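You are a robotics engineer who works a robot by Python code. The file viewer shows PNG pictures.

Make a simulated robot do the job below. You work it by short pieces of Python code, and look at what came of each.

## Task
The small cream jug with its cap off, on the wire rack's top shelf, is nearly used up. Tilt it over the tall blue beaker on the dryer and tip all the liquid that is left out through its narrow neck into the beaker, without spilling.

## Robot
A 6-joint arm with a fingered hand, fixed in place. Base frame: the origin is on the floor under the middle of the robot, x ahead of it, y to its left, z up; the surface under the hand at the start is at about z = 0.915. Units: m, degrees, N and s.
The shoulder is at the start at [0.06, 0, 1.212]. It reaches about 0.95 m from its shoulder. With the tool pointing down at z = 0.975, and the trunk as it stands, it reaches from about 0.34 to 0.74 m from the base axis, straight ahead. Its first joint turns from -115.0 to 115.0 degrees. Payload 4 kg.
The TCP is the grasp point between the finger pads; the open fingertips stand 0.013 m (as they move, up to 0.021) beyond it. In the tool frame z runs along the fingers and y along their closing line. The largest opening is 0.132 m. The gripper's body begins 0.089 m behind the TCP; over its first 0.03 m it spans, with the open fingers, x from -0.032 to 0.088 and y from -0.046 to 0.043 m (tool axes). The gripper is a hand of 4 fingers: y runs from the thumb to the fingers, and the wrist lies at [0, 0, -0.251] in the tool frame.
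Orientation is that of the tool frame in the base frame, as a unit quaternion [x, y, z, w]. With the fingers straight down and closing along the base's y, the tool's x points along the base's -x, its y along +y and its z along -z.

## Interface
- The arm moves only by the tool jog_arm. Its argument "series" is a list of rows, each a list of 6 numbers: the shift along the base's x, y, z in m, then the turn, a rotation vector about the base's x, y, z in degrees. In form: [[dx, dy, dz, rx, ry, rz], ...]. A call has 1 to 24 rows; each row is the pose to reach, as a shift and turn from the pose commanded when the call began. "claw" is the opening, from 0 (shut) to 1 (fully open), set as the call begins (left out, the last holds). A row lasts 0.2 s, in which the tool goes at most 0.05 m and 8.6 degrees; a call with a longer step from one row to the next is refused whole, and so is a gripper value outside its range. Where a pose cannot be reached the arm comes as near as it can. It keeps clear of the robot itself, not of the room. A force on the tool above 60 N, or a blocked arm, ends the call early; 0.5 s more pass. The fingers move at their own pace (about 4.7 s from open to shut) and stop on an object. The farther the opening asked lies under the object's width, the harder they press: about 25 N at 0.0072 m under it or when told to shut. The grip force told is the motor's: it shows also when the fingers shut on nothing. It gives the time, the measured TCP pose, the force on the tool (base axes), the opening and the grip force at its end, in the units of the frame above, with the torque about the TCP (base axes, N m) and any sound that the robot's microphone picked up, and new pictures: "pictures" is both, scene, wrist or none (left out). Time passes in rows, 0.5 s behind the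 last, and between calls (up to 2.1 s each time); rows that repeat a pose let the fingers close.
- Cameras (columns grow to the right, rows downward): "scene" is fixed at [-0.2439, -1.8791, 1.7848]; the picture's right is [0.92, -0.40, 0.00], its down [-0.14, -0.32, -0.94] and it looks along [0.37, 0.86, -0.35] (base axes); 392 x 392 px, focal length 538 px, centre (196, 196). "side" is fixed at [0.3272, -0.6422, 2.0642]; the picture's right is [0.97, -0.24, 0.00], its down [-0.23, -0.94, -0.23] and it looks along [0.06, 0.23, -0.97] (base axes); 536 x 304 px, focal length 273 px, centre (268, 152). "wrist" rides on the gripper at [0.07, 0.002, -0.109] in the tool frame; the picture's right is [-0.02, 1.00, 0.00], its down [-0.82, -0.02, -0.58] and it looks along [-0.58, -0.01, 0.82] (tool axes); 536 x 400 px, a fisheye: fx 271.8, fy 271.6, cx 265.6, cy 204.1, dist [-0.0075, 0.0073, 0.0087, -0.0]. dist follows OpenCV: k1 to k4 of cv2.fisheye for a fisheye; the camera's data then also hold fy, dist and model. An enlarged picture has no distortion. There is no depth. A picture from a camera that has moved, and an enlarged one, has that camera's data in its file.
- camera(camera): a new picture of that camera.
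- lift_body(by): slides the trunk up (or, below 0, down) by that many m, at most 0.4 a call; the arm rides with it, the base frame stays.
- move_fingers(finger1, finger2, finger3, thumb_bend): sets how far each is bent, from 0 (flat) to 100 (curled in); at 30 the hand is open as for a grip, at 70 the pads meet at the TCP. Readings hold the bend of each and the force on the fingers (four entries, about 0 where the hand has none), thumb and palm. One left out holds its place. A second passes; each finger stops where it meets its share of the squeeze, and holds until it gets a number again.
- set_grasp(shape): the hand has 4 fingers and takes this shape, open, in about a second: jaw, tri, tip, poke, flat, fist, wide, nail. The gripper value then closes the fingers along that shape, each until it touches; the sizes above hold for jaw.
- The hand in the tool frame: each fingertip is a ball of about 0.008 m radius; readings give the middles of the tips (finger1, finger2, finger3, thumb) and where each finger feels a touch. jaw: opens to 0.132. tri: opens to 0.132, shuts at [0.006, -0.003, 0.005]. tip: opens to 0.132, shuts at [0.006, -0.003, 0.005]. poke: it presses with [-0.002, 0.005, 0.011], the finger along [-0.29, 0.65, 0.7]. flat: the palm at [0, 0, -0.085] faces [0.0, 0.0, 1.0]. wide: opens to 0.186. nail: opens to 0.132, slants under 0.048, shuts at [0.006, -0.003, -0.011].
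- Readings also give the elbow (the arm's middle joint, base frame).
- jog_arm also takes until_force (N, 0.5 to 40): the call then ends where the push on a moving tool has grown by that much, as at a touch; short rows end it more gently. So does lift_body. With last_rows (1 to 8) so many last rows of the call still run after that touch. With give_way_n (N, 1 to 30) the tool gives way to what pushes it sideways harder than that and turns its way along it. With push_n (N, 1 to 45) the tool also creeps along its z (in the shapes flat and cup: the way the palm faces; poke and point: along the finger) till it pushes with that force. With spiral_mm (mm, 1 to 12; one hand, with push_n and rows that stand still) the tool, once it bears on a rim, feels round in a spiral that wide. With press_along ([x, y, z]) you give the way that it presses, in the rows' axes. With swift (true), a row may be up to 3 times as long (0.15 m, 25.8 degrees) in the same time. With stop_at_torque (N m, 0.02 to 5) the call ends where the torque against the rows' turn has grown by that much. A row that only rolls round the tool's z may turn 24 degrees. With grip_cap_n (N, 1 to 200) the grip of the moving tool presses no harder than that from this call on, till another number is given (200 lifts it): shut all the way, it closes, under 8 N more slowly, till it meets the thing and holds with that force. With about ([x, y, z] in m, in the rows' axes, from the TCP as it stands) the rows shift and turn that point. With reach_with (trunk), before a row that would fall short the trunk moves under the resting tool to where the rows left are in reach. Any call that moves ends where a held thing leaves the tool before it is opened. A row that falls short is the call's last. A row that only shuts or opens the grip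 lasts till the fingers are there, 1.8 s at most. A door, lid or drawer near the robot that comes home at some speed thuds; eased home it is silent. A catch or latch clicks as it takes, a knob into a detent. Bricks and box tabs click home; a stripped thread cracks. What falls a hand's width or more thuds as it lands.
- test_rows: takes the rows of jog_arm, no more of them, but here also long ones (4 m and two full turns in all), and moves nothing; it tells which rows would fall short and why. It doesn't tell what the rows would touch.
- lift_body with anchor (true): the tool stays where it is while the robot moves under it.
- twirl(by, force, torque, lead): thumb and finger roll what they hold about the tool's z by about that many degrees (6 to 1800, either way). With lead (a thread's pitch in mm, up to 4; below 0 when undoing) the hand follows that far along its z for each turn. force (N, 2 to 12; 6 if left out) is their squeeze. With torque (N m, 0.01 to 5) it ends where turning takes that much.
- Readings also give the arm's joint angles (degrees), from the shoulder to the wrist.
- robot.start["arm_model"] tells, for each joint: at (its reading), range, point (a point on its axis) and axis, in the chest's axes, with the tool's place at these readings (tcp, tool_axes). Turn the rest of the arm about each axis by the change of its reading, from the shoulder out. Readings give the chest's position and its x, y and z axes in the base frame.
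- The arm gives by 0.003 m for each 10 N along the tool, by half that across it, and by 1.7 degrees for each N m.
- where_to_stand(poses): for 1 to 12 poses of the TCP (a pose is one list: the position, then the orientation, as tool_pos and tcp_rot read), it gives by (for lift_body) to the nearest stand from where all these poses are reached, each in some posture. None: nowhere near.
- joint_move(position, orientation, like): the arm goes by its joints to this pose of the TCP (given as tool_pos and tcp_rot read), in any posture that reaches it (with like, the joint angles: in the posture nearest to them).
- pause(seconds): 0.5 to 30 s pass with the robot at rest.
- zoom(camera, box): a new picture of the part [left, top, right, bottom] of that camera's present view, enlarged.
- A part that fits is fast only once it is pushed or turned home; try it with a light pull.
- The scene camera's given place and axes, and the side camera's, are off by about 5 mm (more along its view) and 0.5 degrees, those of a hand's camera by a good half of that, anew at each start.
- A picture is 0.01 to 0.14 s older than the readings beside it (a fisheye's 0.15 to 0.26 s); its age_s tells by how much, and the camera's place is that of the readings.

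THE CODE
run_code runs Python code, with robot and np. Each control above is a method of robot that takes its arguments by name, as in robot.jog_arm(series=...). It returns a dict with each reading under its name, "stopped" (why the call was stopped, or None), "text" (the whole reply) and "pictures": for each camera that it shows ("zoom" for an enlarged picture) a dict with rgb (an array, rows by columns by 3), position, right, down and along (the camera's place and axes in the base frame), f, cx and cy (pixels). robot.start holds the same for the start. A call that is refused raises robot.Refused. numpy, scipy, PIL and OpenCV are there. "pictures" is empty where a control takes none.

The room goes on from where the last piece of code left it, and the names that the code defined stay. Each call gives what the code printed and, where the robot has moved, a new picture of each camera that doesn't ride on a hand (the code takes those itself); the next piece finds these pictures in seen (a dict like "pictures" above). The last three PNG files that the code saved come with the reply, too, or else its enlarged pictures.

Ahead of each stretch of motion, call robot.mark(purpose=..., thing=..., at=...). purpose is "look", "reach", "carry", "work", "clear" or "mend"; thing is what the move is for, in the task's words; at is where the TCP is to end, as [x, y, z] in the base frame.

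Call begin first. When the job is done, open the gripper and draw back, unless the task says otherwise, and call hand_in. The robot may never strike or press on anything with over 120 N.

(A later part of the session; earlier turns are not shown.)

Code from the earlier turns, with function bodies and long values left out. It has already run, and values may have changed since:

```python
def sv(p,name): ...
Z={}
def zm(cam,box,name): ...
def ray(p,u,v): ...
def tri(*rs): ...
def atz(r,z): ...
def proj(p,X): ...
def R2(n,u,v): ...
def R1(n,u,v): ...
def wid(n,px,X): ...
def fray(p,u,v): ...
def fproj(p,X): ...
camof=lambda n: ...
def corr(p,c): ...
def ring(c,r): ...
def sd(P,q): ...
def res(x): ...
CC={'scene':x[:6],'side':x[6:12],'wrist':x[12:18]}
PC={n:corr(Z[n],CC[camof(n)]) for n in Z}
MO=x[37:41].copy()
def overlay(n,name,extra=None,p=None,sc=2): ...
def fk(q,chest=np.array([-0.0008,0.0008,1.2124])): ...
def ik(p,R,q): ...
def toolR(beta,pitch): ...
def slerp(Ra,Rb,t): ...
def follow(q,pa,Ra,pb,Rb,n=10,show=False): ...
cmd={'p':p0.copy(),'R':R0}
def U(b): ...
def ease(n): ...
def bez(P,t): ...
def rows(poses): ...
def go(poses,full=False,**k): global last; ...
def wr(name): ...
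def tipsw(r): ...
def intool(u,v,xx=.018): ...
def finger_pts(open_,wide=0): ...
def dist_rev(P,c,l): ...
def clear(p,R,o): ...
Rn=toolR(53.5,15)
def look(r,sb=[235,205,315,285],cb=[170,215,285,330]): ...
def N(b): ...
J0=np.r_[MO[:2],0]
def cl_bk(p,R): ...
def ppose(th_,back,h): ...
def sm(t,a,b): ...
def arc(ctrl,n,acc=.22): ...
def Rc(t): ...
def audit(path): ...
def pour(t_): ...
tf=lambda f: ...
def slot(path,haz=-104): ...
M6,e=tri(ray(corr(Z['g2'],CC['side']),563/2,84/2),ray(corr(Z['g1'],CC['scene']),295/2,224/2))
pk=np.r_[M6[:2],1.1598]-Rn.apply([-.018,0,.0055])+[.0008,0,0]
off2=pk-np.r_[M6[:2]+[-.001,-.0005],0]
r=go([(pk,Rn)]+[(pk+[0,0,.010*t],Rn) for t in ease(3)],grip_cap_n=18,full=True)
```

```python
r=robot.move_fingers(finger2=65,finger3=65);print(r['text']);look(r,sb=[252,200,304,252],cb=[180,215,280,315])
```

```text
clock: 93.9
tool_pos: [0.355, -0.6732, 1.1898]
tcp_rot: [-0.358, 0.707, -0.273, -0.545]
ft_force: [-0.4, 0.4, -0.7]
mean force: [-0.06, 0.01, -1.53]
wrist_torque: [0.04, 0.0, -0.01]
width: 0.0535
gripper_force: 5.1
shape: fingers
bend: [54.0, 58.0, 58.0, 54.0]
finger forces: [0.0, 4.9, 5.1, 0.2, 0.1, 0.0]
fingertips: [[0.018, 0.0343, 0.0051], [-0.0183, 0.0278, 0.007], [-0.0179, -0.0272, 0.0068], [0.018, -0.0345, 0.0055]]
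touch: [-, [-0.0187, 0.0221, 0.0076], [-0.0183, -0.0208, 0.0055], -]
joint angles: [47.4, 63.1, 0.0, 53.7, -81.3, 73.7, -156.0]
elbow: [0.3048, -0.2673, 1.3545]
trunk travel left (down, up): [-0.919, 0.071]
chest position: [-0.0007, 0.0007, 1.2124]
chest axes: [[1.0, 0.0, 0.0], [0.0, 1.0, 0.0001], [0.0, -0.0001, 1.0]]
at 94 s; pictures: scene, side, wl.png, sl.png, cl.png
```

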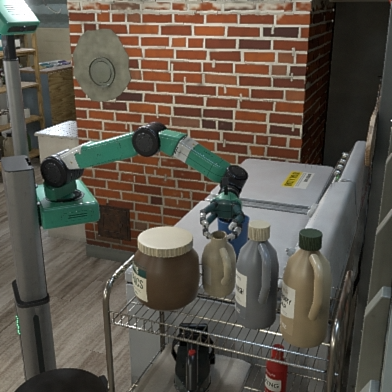

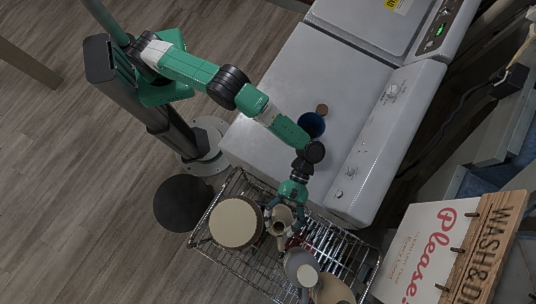

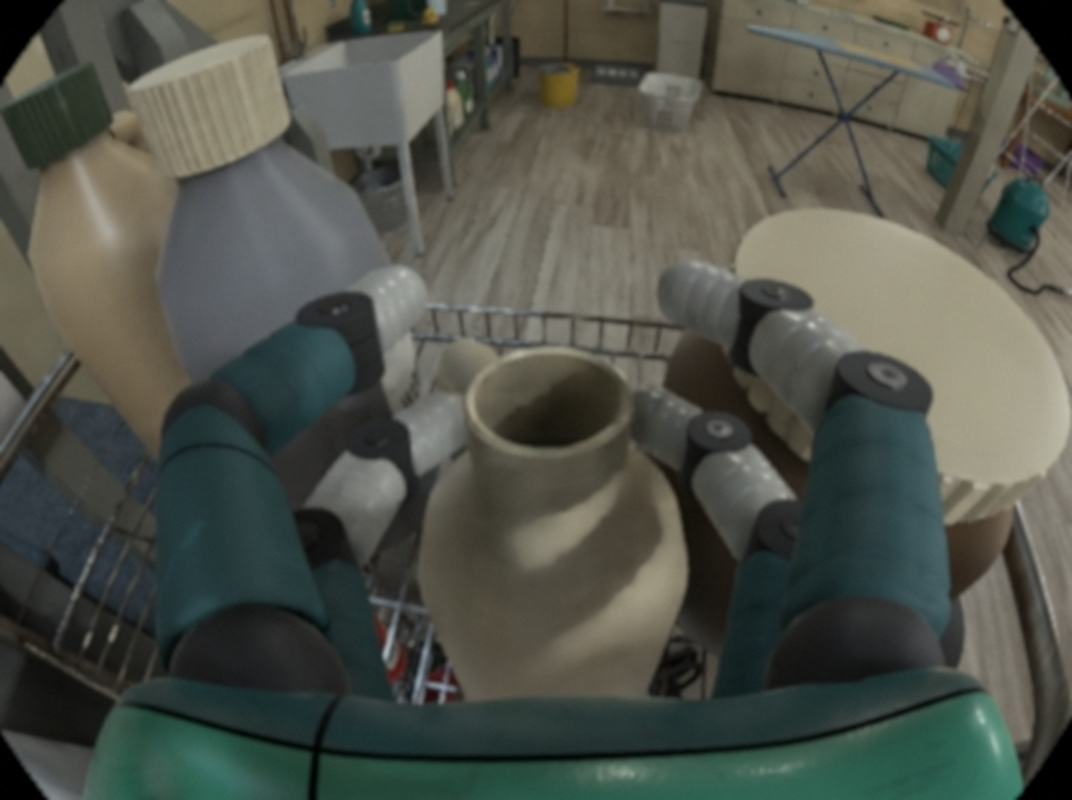

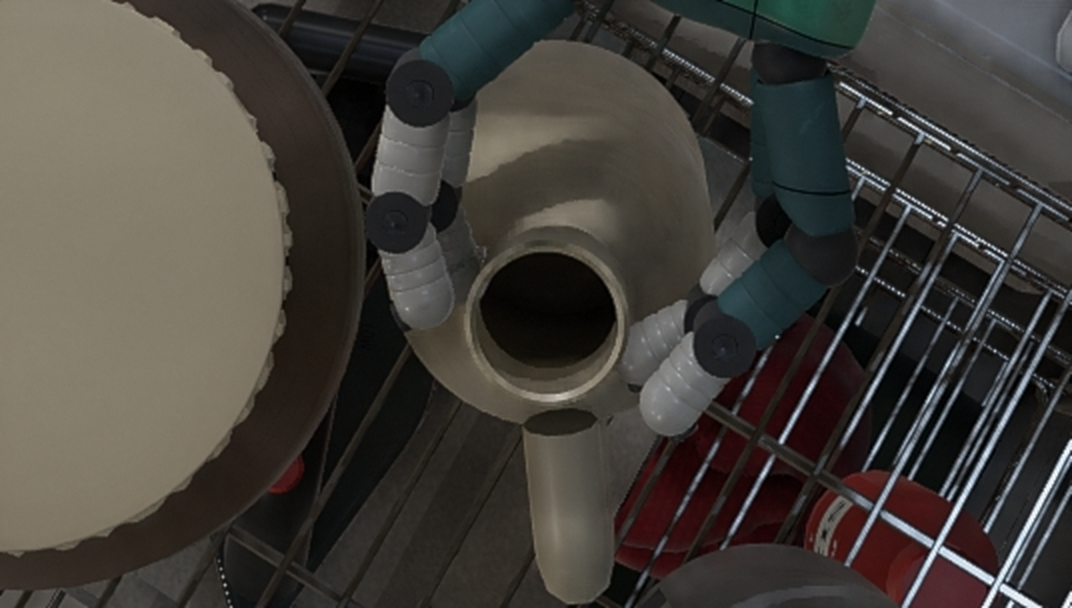

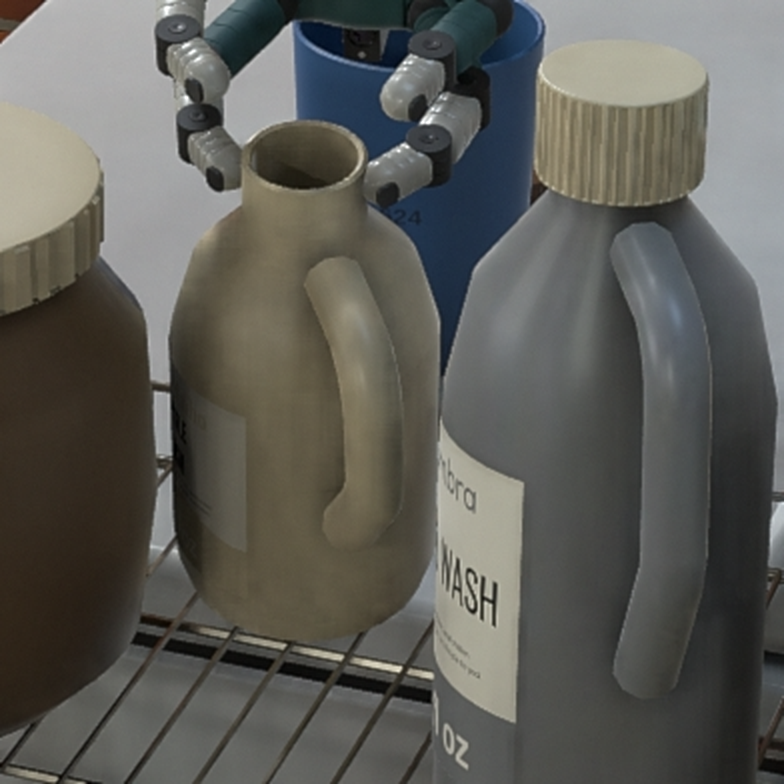

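```python
a=cmd['p'].copy();end=J0+off2+U(55)*(-.011)+N(55)*(-.001)+[0,0,.002]
cs=[a,J0+off2+U(55)*.075+N(55)*(-.007)+[0,0,.013],J0+off2+U(55)*.02+N(55)*(-.005)+[0,0,.013],end+[0,0,.012],end]
path=[(bez(cs,t),Rn) for t in ease(16)]
m=slot(path,-100);print(m.min(0),clear(end,Rn,.056));t=robot.test_rows(series=rows(path))['text'];print(t)
if m.min()>0.002 and t.startswith('every'):
    r=go(path,full=True);look(r)
```

```text
[0.0059 0.0078 0.0113 0.0038 0.0034] {'jug': 0.0056, 'jar': 0.0018, 'grey': 0.0003}
every row is in reach
fingertips at the last pose, as now bent (base frame): [[0.269, -0.747, 1.198], [0.278, -0.745, 1.162], [0.322, -0.777, 1.162], [0.324, -0.788, 1.198]]
clock: 99.8
tool_pos: [0.3017, -0.7593, 1.1845]
tcp_rot: [-0.358, 0.707, -0.276, -0.544]
ft_force: [0.3, 0.0, 4.3]
wrist_torque: [-0.05, 0.01, -0.01]
width: 0.0535
gripper_force: 5.1
shape: fingers
bend: [54.0, 58.0, 58.0, 54.0]
finger forces: [0.0, 5.0, 4.9, 0.0, 0.1, 0.0]
fingertips: [[0.018, 0.0343, 0.0051], [-0.0183, 0.0278, 0.007], [-0.0179, -0.0272, 0.0068], [0.018, -0.0345, 0.0055]]
touch: [-, [-0.0179, 0.0222, 0.008], [-0.0183, -0.0209, 0.0057], -]
joint angles: [55.6, 73.0, 0.0, 32.1, -79.9, 68.1, -169.4]
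elbow: [0.2773, -0.317, 1.2912]
joints allow a turn about the tool's z of: [340.0, 0.0]
trunk travel left (down, up): [-0.919, 0.071]
chest position: [-0.0009, 0.0012, 1.2125]
chest axes: [[1.0, 0.0, 0.0001], [0.0, 1.0, -0.0004], [-0.0001, 0.0004, 1.0]]
err [0.0004 0.0003 0.0039] [-0.1666  0.0687  0.2456]
at 100 s; pictures: scene, side, wl.png, sl.png, cl.png
```

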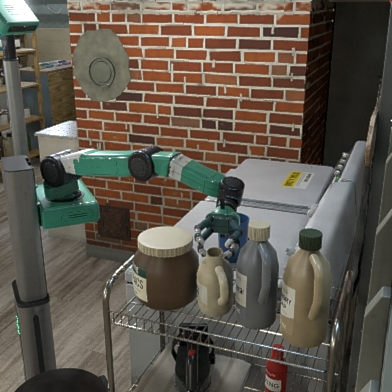

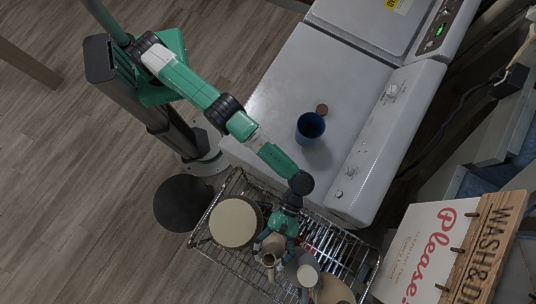

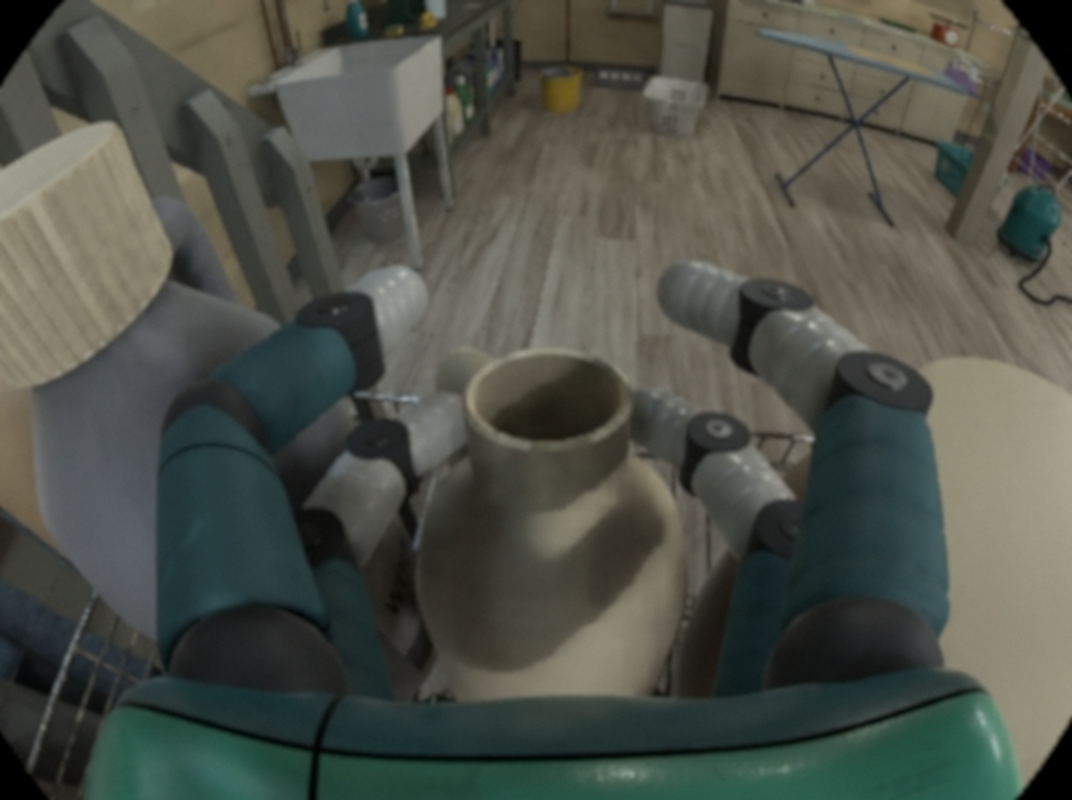

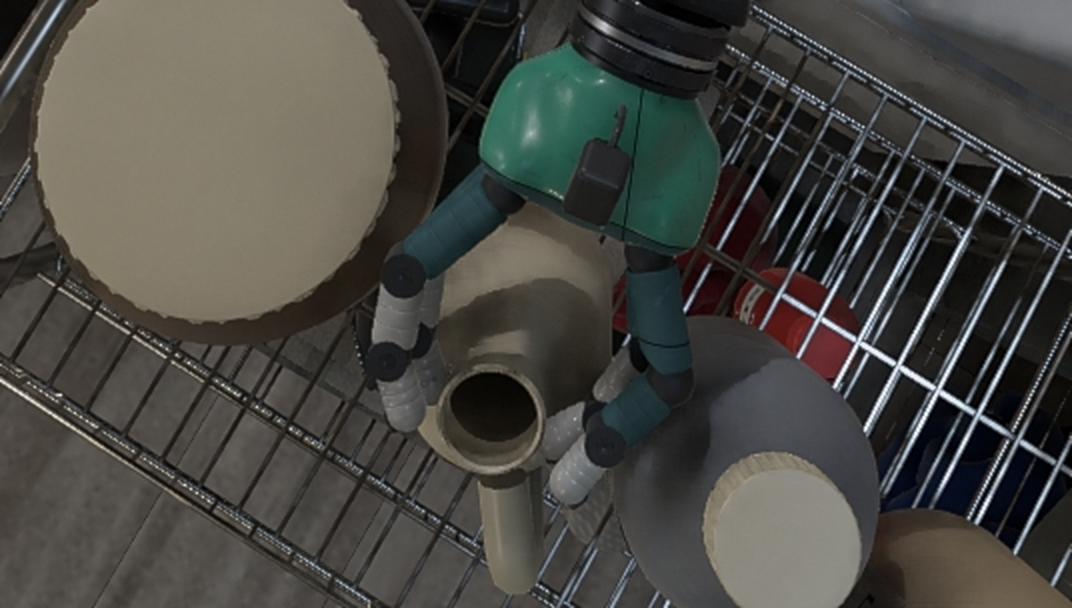

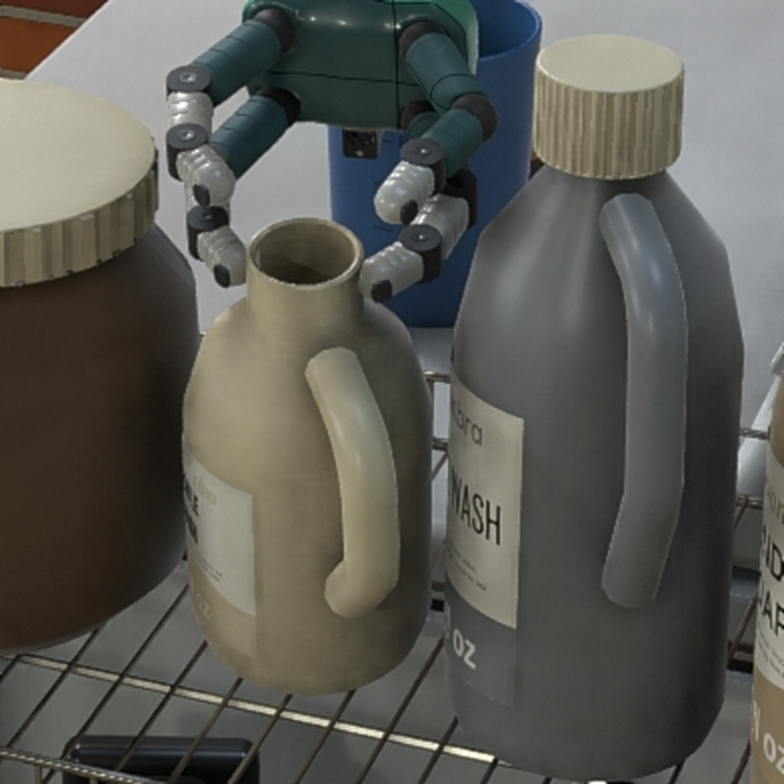

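```python
E=atz(ray(PC['cl'],310/2,693/2),.984);E0=atz(ray(PC['cl'],301/2,735/2),.984)
M7,e=tri(ray(PC['sl'],491/2,422/2),ray(PC['cl'],305/2,254/2))
print(E,E0,E-E0,M7,(M7-J0)@U(55),(M7-J0)@N(55))
Bc=J0+np.r_[(E-E0)[:2],0];print('base',Bc,(Bc-J0)@U(55),(Bc-J0)@N(55))
piv=tipsw(r)[1:3].mean(0);dv=np.r_[(Bc-piv)[:2],0];print(piv,dv@U(53.5),dv@N(53.5))
```

```text
[ 0.3009 -0.7661  0.984 ] [ 0.2852 -0.7909  0.984 ] [0.0157 0.0248 0.    ] [ 0.2984 -0.7639  1.1741] -0.014074671517114229 -0.0022728385205391145
base [ 0.3204 -0.7262  0.    ] 0.02935597923168432 0.0013465622323385277
[ 0.3003 -0.7608  1.1652] 0.03971562888555043 0.004386864727679851
at 100 s; pictures: none, as the robot has not moved
```

```python
a=cmd['p'].copy();path=[]
for f in ease(8):
    t_=np.radians(12.7*(1-f));h=.177*(np.cos(t_)-1)+.045*np.sin(t_)
    p=a+U(54)*.039*f;p[2]=pk[2]+h-.0028+.0012*f;path.append((p,Rn))
r=go(path,full=True);look(r)
```

```text
clock: 101.8
tool_pos: [0.3238, -0.7285, 1.1816]
tcp_rot: [-0.357, 0.706, -0.275, -0.546]
ft_force: [-1.1, 0.0, 3.1]
wrist_torque: [0.0, 0.01, -0.01]
width: 0.0535
gripper_force: 4.7
shape: fingers
bend: [54.0, 58.0, 58.0, 54.0]
finger forces: [0.1, 5.5, 4.6, 0.1, 0.1, 0.1]
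fingertips: [[0.018, 0.0343, 0.0051], [-0.0183, 0.0278, 0.007], [-0.0174, -0.0259, 0.0064], [0.018, -0.0345, 0.0055]]
touch: [-, [-0.0183, 0.0221, 0.0077], [-0.0187, -0.0208, 0.006], -]
joint angles: [52.5, 69.1, 0.0, 41.8, -81.4, 70.0, -162.7]
elbow: [0.2879, -0.2978, 1.3182]
joints allow a turn about the tool's z of: [330.0, -10.0]
trunk travel left (down, up): [-0.919, 0.071]
chest position: [-0.001, 0.0012, 1.2124]
chest axes: [[1.0, 0.0, 0.0002], [0.0, 1.0, -0.0004], [-0.0002, 0.0004, 1.0]]
err [-0.0004 -0.0004  0.0046] [-0.2611  0.3029  0.0802]
at 102 s; pictures: scene, side, wl.png, sl.png, cl.png
```

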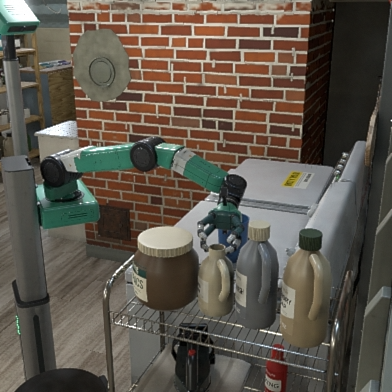

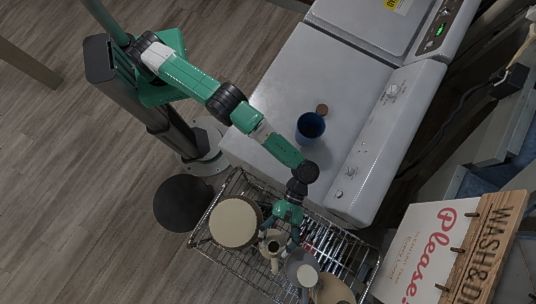

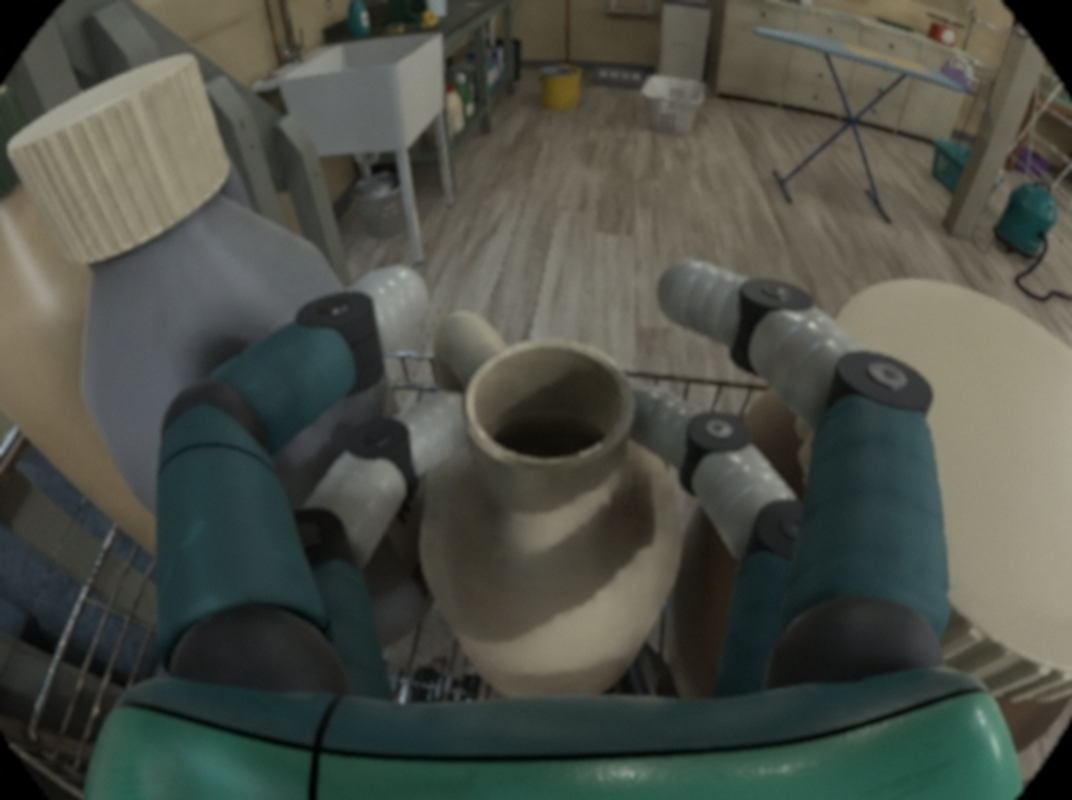

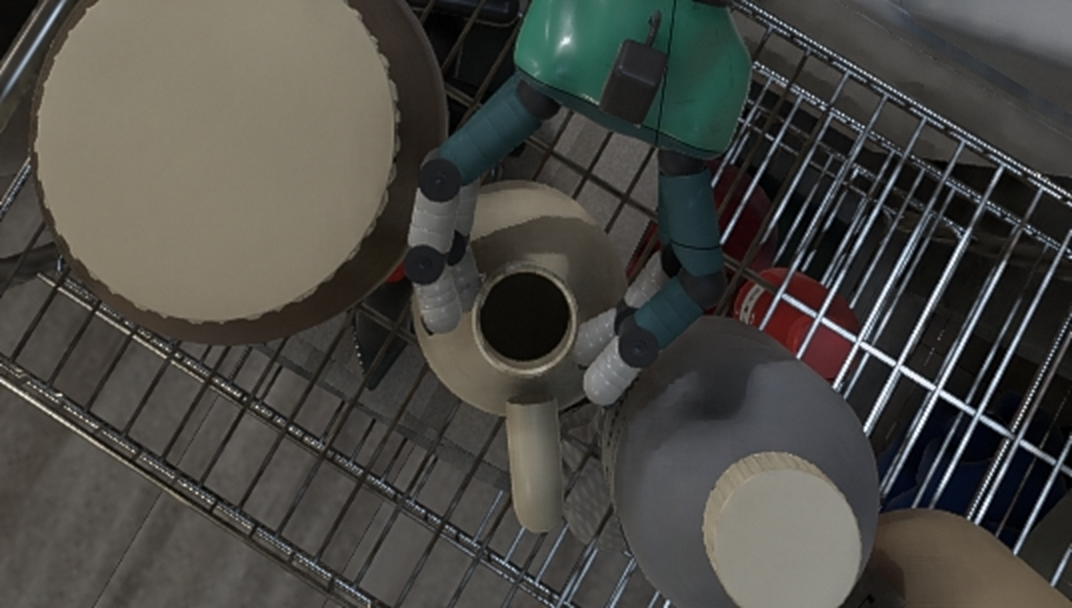

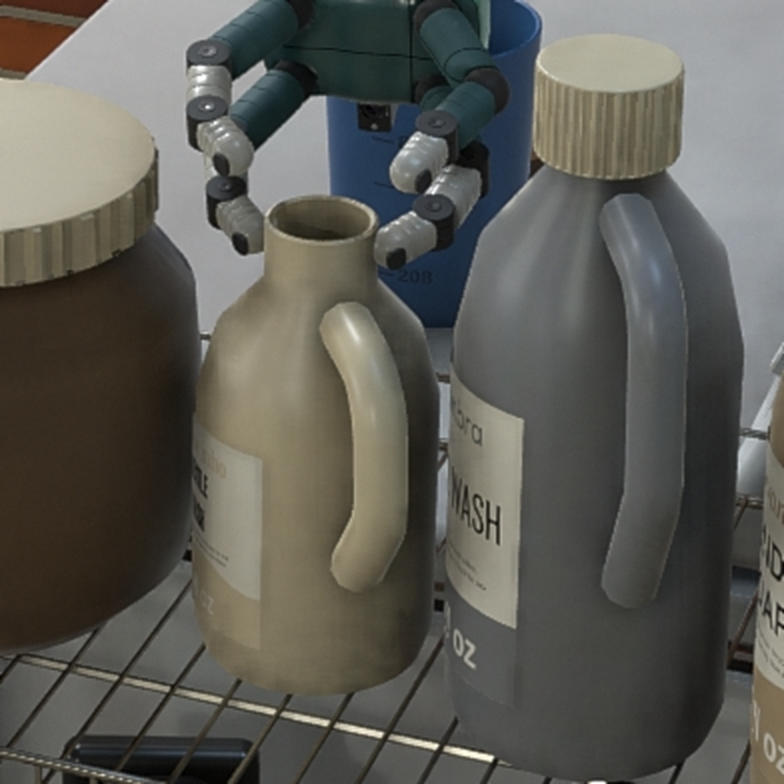

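```python
c=cmd['p']+U(62)*.16+[0,0,.125]
robot.mark(purpose='clear',thing='small cream jug',at=[float(v) for v in c])
r=robot.move_fingers(finger2=51,finger3=51);print(r['text']);look(r)
```

```text
clock: 103.1
tool_pos: [0.3259, -0.7288, 1.178]
tcp_rot: [-0.358, 0.708, -0.274, -0.544]
ft_force: [-0.2, -0.4, -0.5]
mean force: [0.06, -0.16, 0.93]
wrist_torque: [-0.03, 0.0, 0.04]
width: 0.0535
gripper_force: 0.0
shape: fingers
bend: [54.0, 51.0, 51.0, 54.0]
finger forces: [0.0, 0.0, 0.0, 0.0, 0.1, 0.1]
fingertips: [[0.018, 0.0343, 0.0051], [-0.0172, 0.0397, 0.0066], [-0.0182, -0.0388, 0.0052], [0.018, -0.0345, 0.0055]]
joint angles: [52.5, 69.3, 0.0, 41.8, -81.2, 70.0, -162.7]
elbow: [0.2879, -0.2978, 1.3182]
trunk travel left (down, up): [-0.919, 0.071]
chest position: [-0.0008, 0.0008, 1.2124]
chest axes: [[1.0, 0.0, 0.0], [0.0, 1.0, 0.0], [0.0, 0.0, 1.0]]
at 103 s; pictures: scene, side, wl.png, sl.png, cl.png
```

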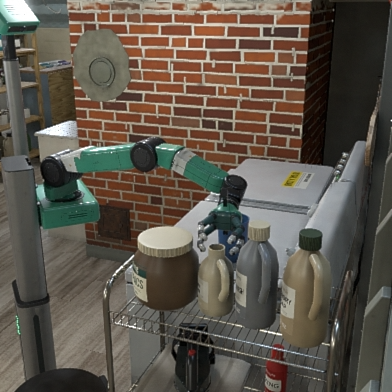

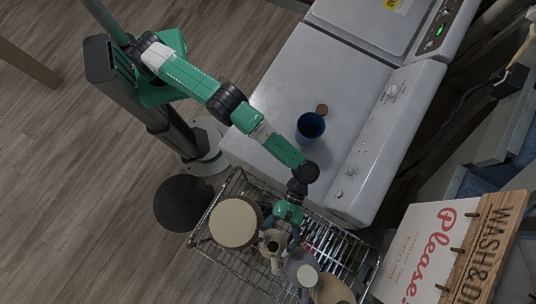

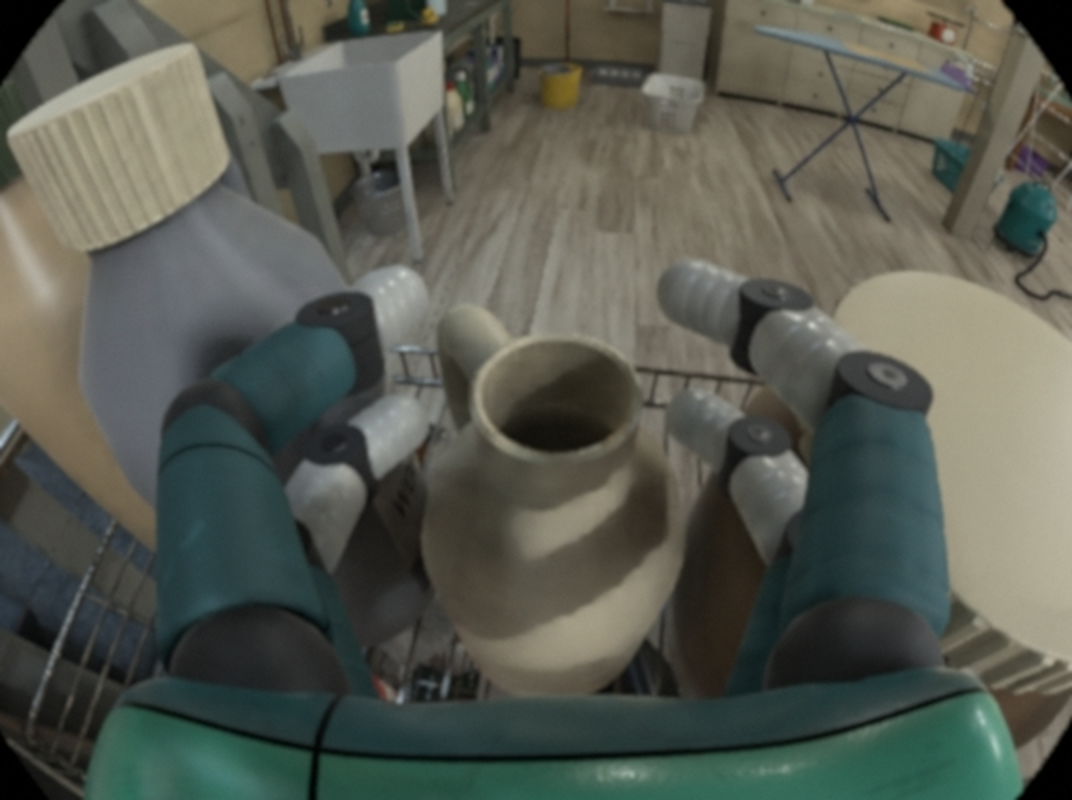

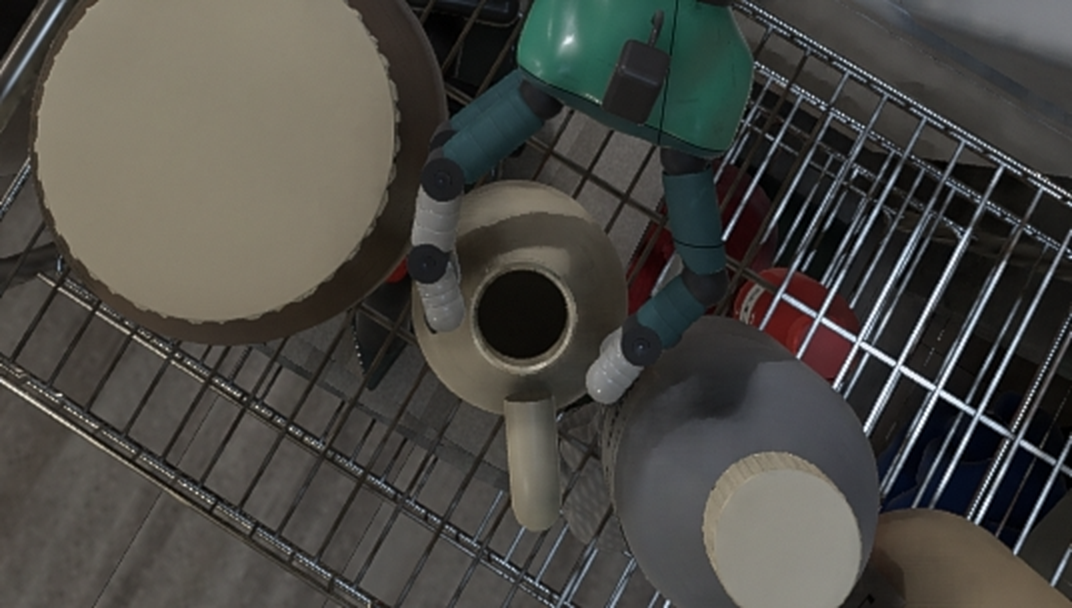

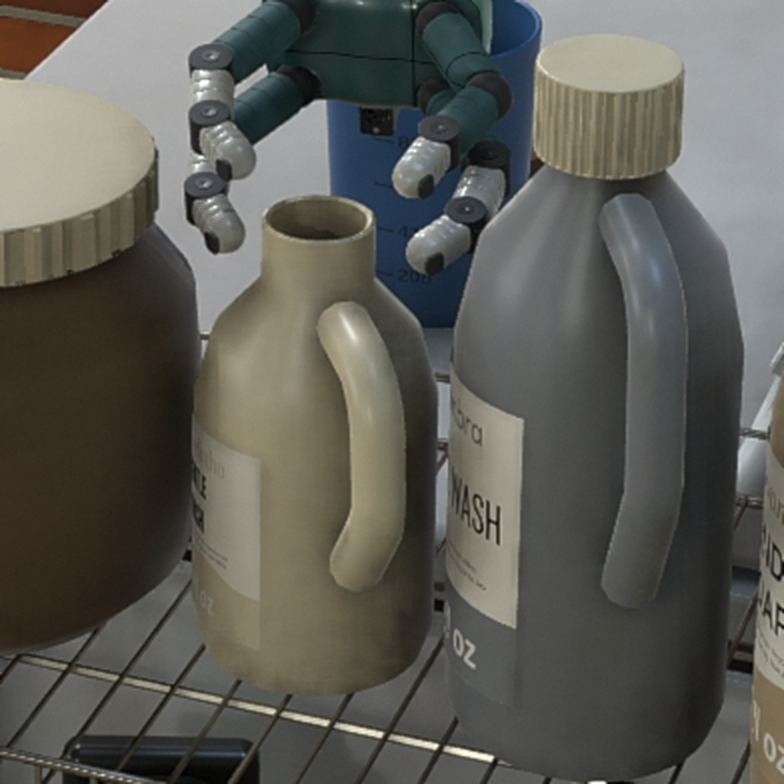

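```python
a=cmd['p'].copy();b=a+U(54)*.05+[0,0,.045]
r=go([(a+(b-a)*t,Rn) for t in ease(5)])
r=go([(bez([b,b+U(54)*.04+[0,0,.035],c],t),Rn) for t in ease(11)],claw=1.0,grip_cap_n=200,full=True)
zm('scene',[90,140,342,392],'g1');zm('side',[230,214,320,304],'g2');zm('side',[275,90,355,170],'g3')
```

```text
{'clock': 104.5, 'tool_pos': [0.3546, -0.6876, 1.223], 'ft_force': [-0.1, -0.1, -0.1], 'wrist_torque': [-0.02, -0.01, 0.03], 'width': 0.0535, 'gripper_force': 0.2, 'bend': [54.0, 51.0, 51.0, 54.0], 'finger forces': [0.0, 0.0, 0.0, 0.0, 0.0, 0.1], 'joint angles': [48.3, 63.0, 0.0, 47.4, -79.7, 74.0, -162.8], 'stopped': None}
err [0.001 0.    0.001] [-0.0232  0.141   0.2644]
clock: 107.1
tool_pos: [0.4005, -0.5855, 1.3026]
tcp_rot: [-0.359, 0.707, -0.275, -0.544]
ft_force: [0.3, -1.1, 0.6]
wrist_torque: [0.0, -0.02, 0.01]
width: 0.1312
gripper_force: 0.1
shape: jaw
bend: [30.0, 30.0, 30.0, 30.0]
finger forces: [0.0, 0.0, 0.1, 0.1, 0.0, 0.0]
fingertips: [[0.0184, 0.0737, 0.005], [-0.0176, 0.0737, 0.0047], [-0.0178, -0.074, 0.0051], [0.0183, -0.0738, 0.0039]]
joint angles: [38.9, 50.9, 0.0, 58.1, -76.7, 82.9, -162.3]
elbow: [0.3105, -0.2066, 1.4274]
joints allow a turn about the tool's z of: [330.0, -10.0]
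trunk travel left (down, up): [-0.919, 0.071]
chest position: [-0.0007, 0.0007, 1.2124]
chest axes: [[1.0, 0.0, -0.0001], [0.0, 1.0, 0.0001], [0.0001, -0.0001, 1.0]]
err [0.0011 0.0013 0.0006] [-0.0232  0.141   0.2644]
at 107 s; pictures: scene, side, g1.png, g2.png, g3.png
```

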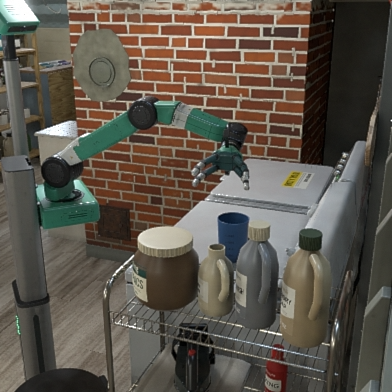

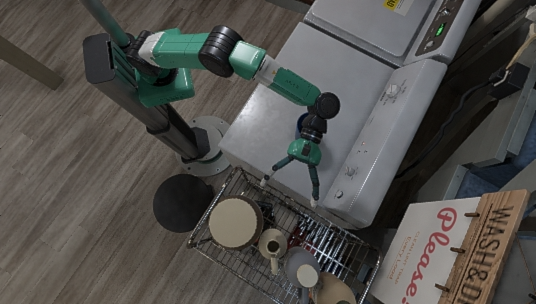

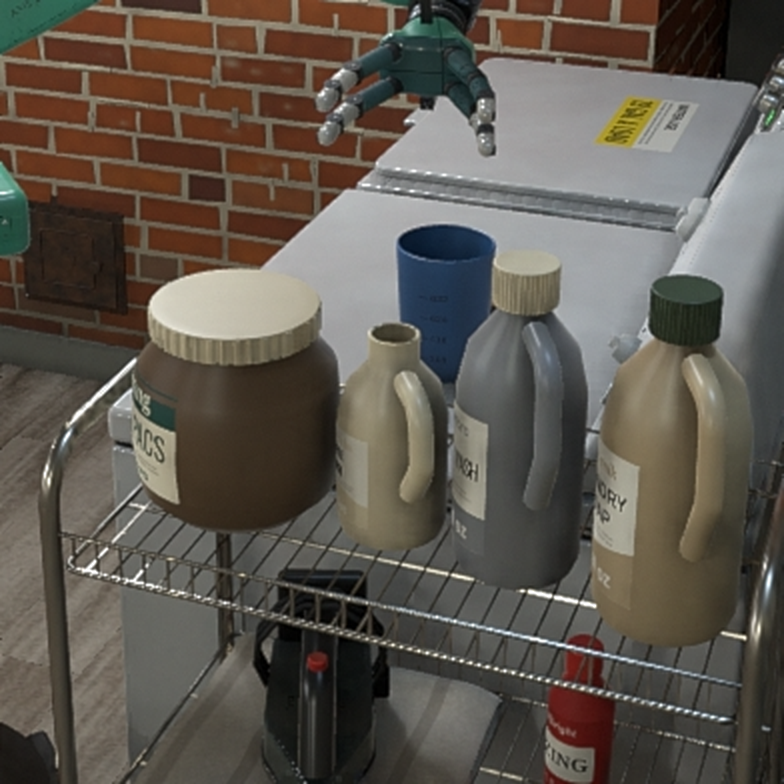

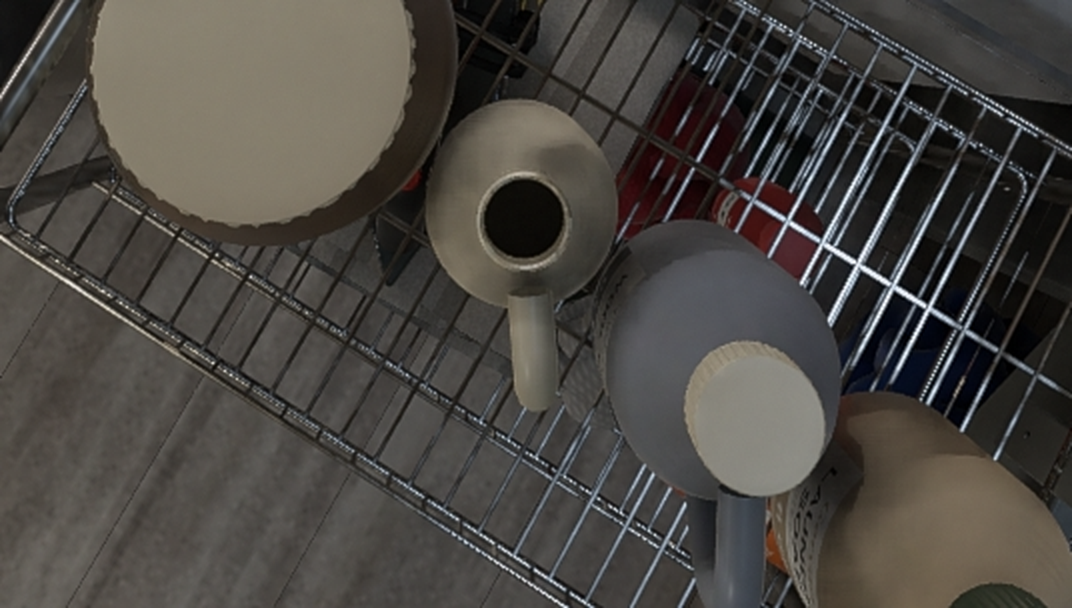

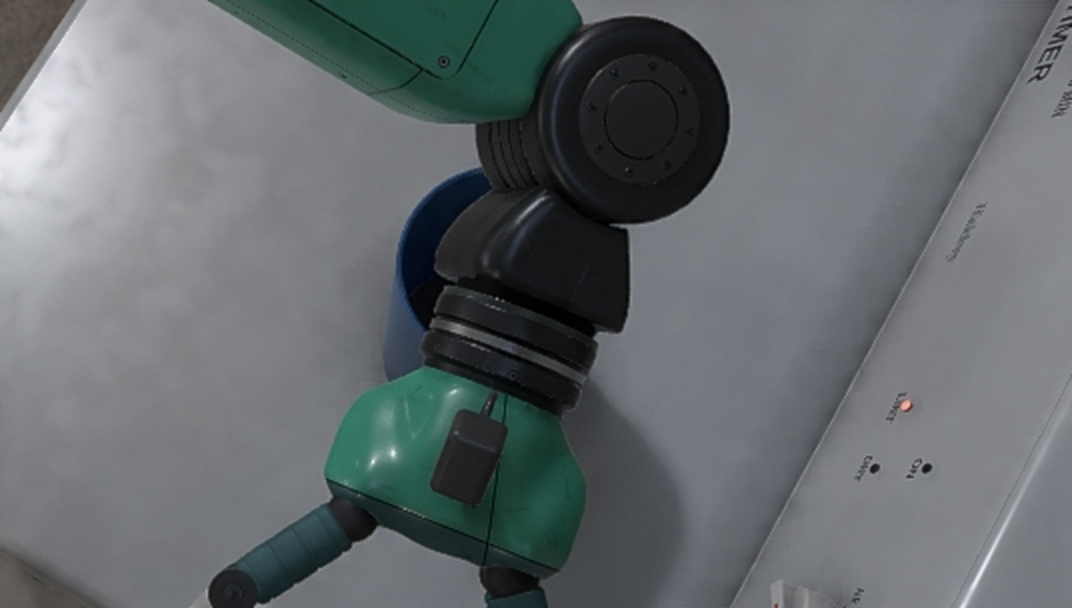

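```python
M8,e=tri(ray(corr(Z['g2'],CC['side']),524/2,221/2),ray(corr(Z['g1'],CC['scene']),393/2,333/2))
X=atz(ray(corr(Z['g2'],CC['side']),536/2,411/2),1.125);d=X[:2]-M8[:2]
print(M8,np.linalg.norm(M8[:2]-MO[:2]),np.degrees(np.arctan2(d[1],d[0]))+105)
```

```text
[ 0.3203 -0.7285  1.1691] 0.027427075063853362 5.036111750903174
at 107 s; pictures: none, as the robot has not moved
```

Request:
hand_in()

```text
Handed in.
```

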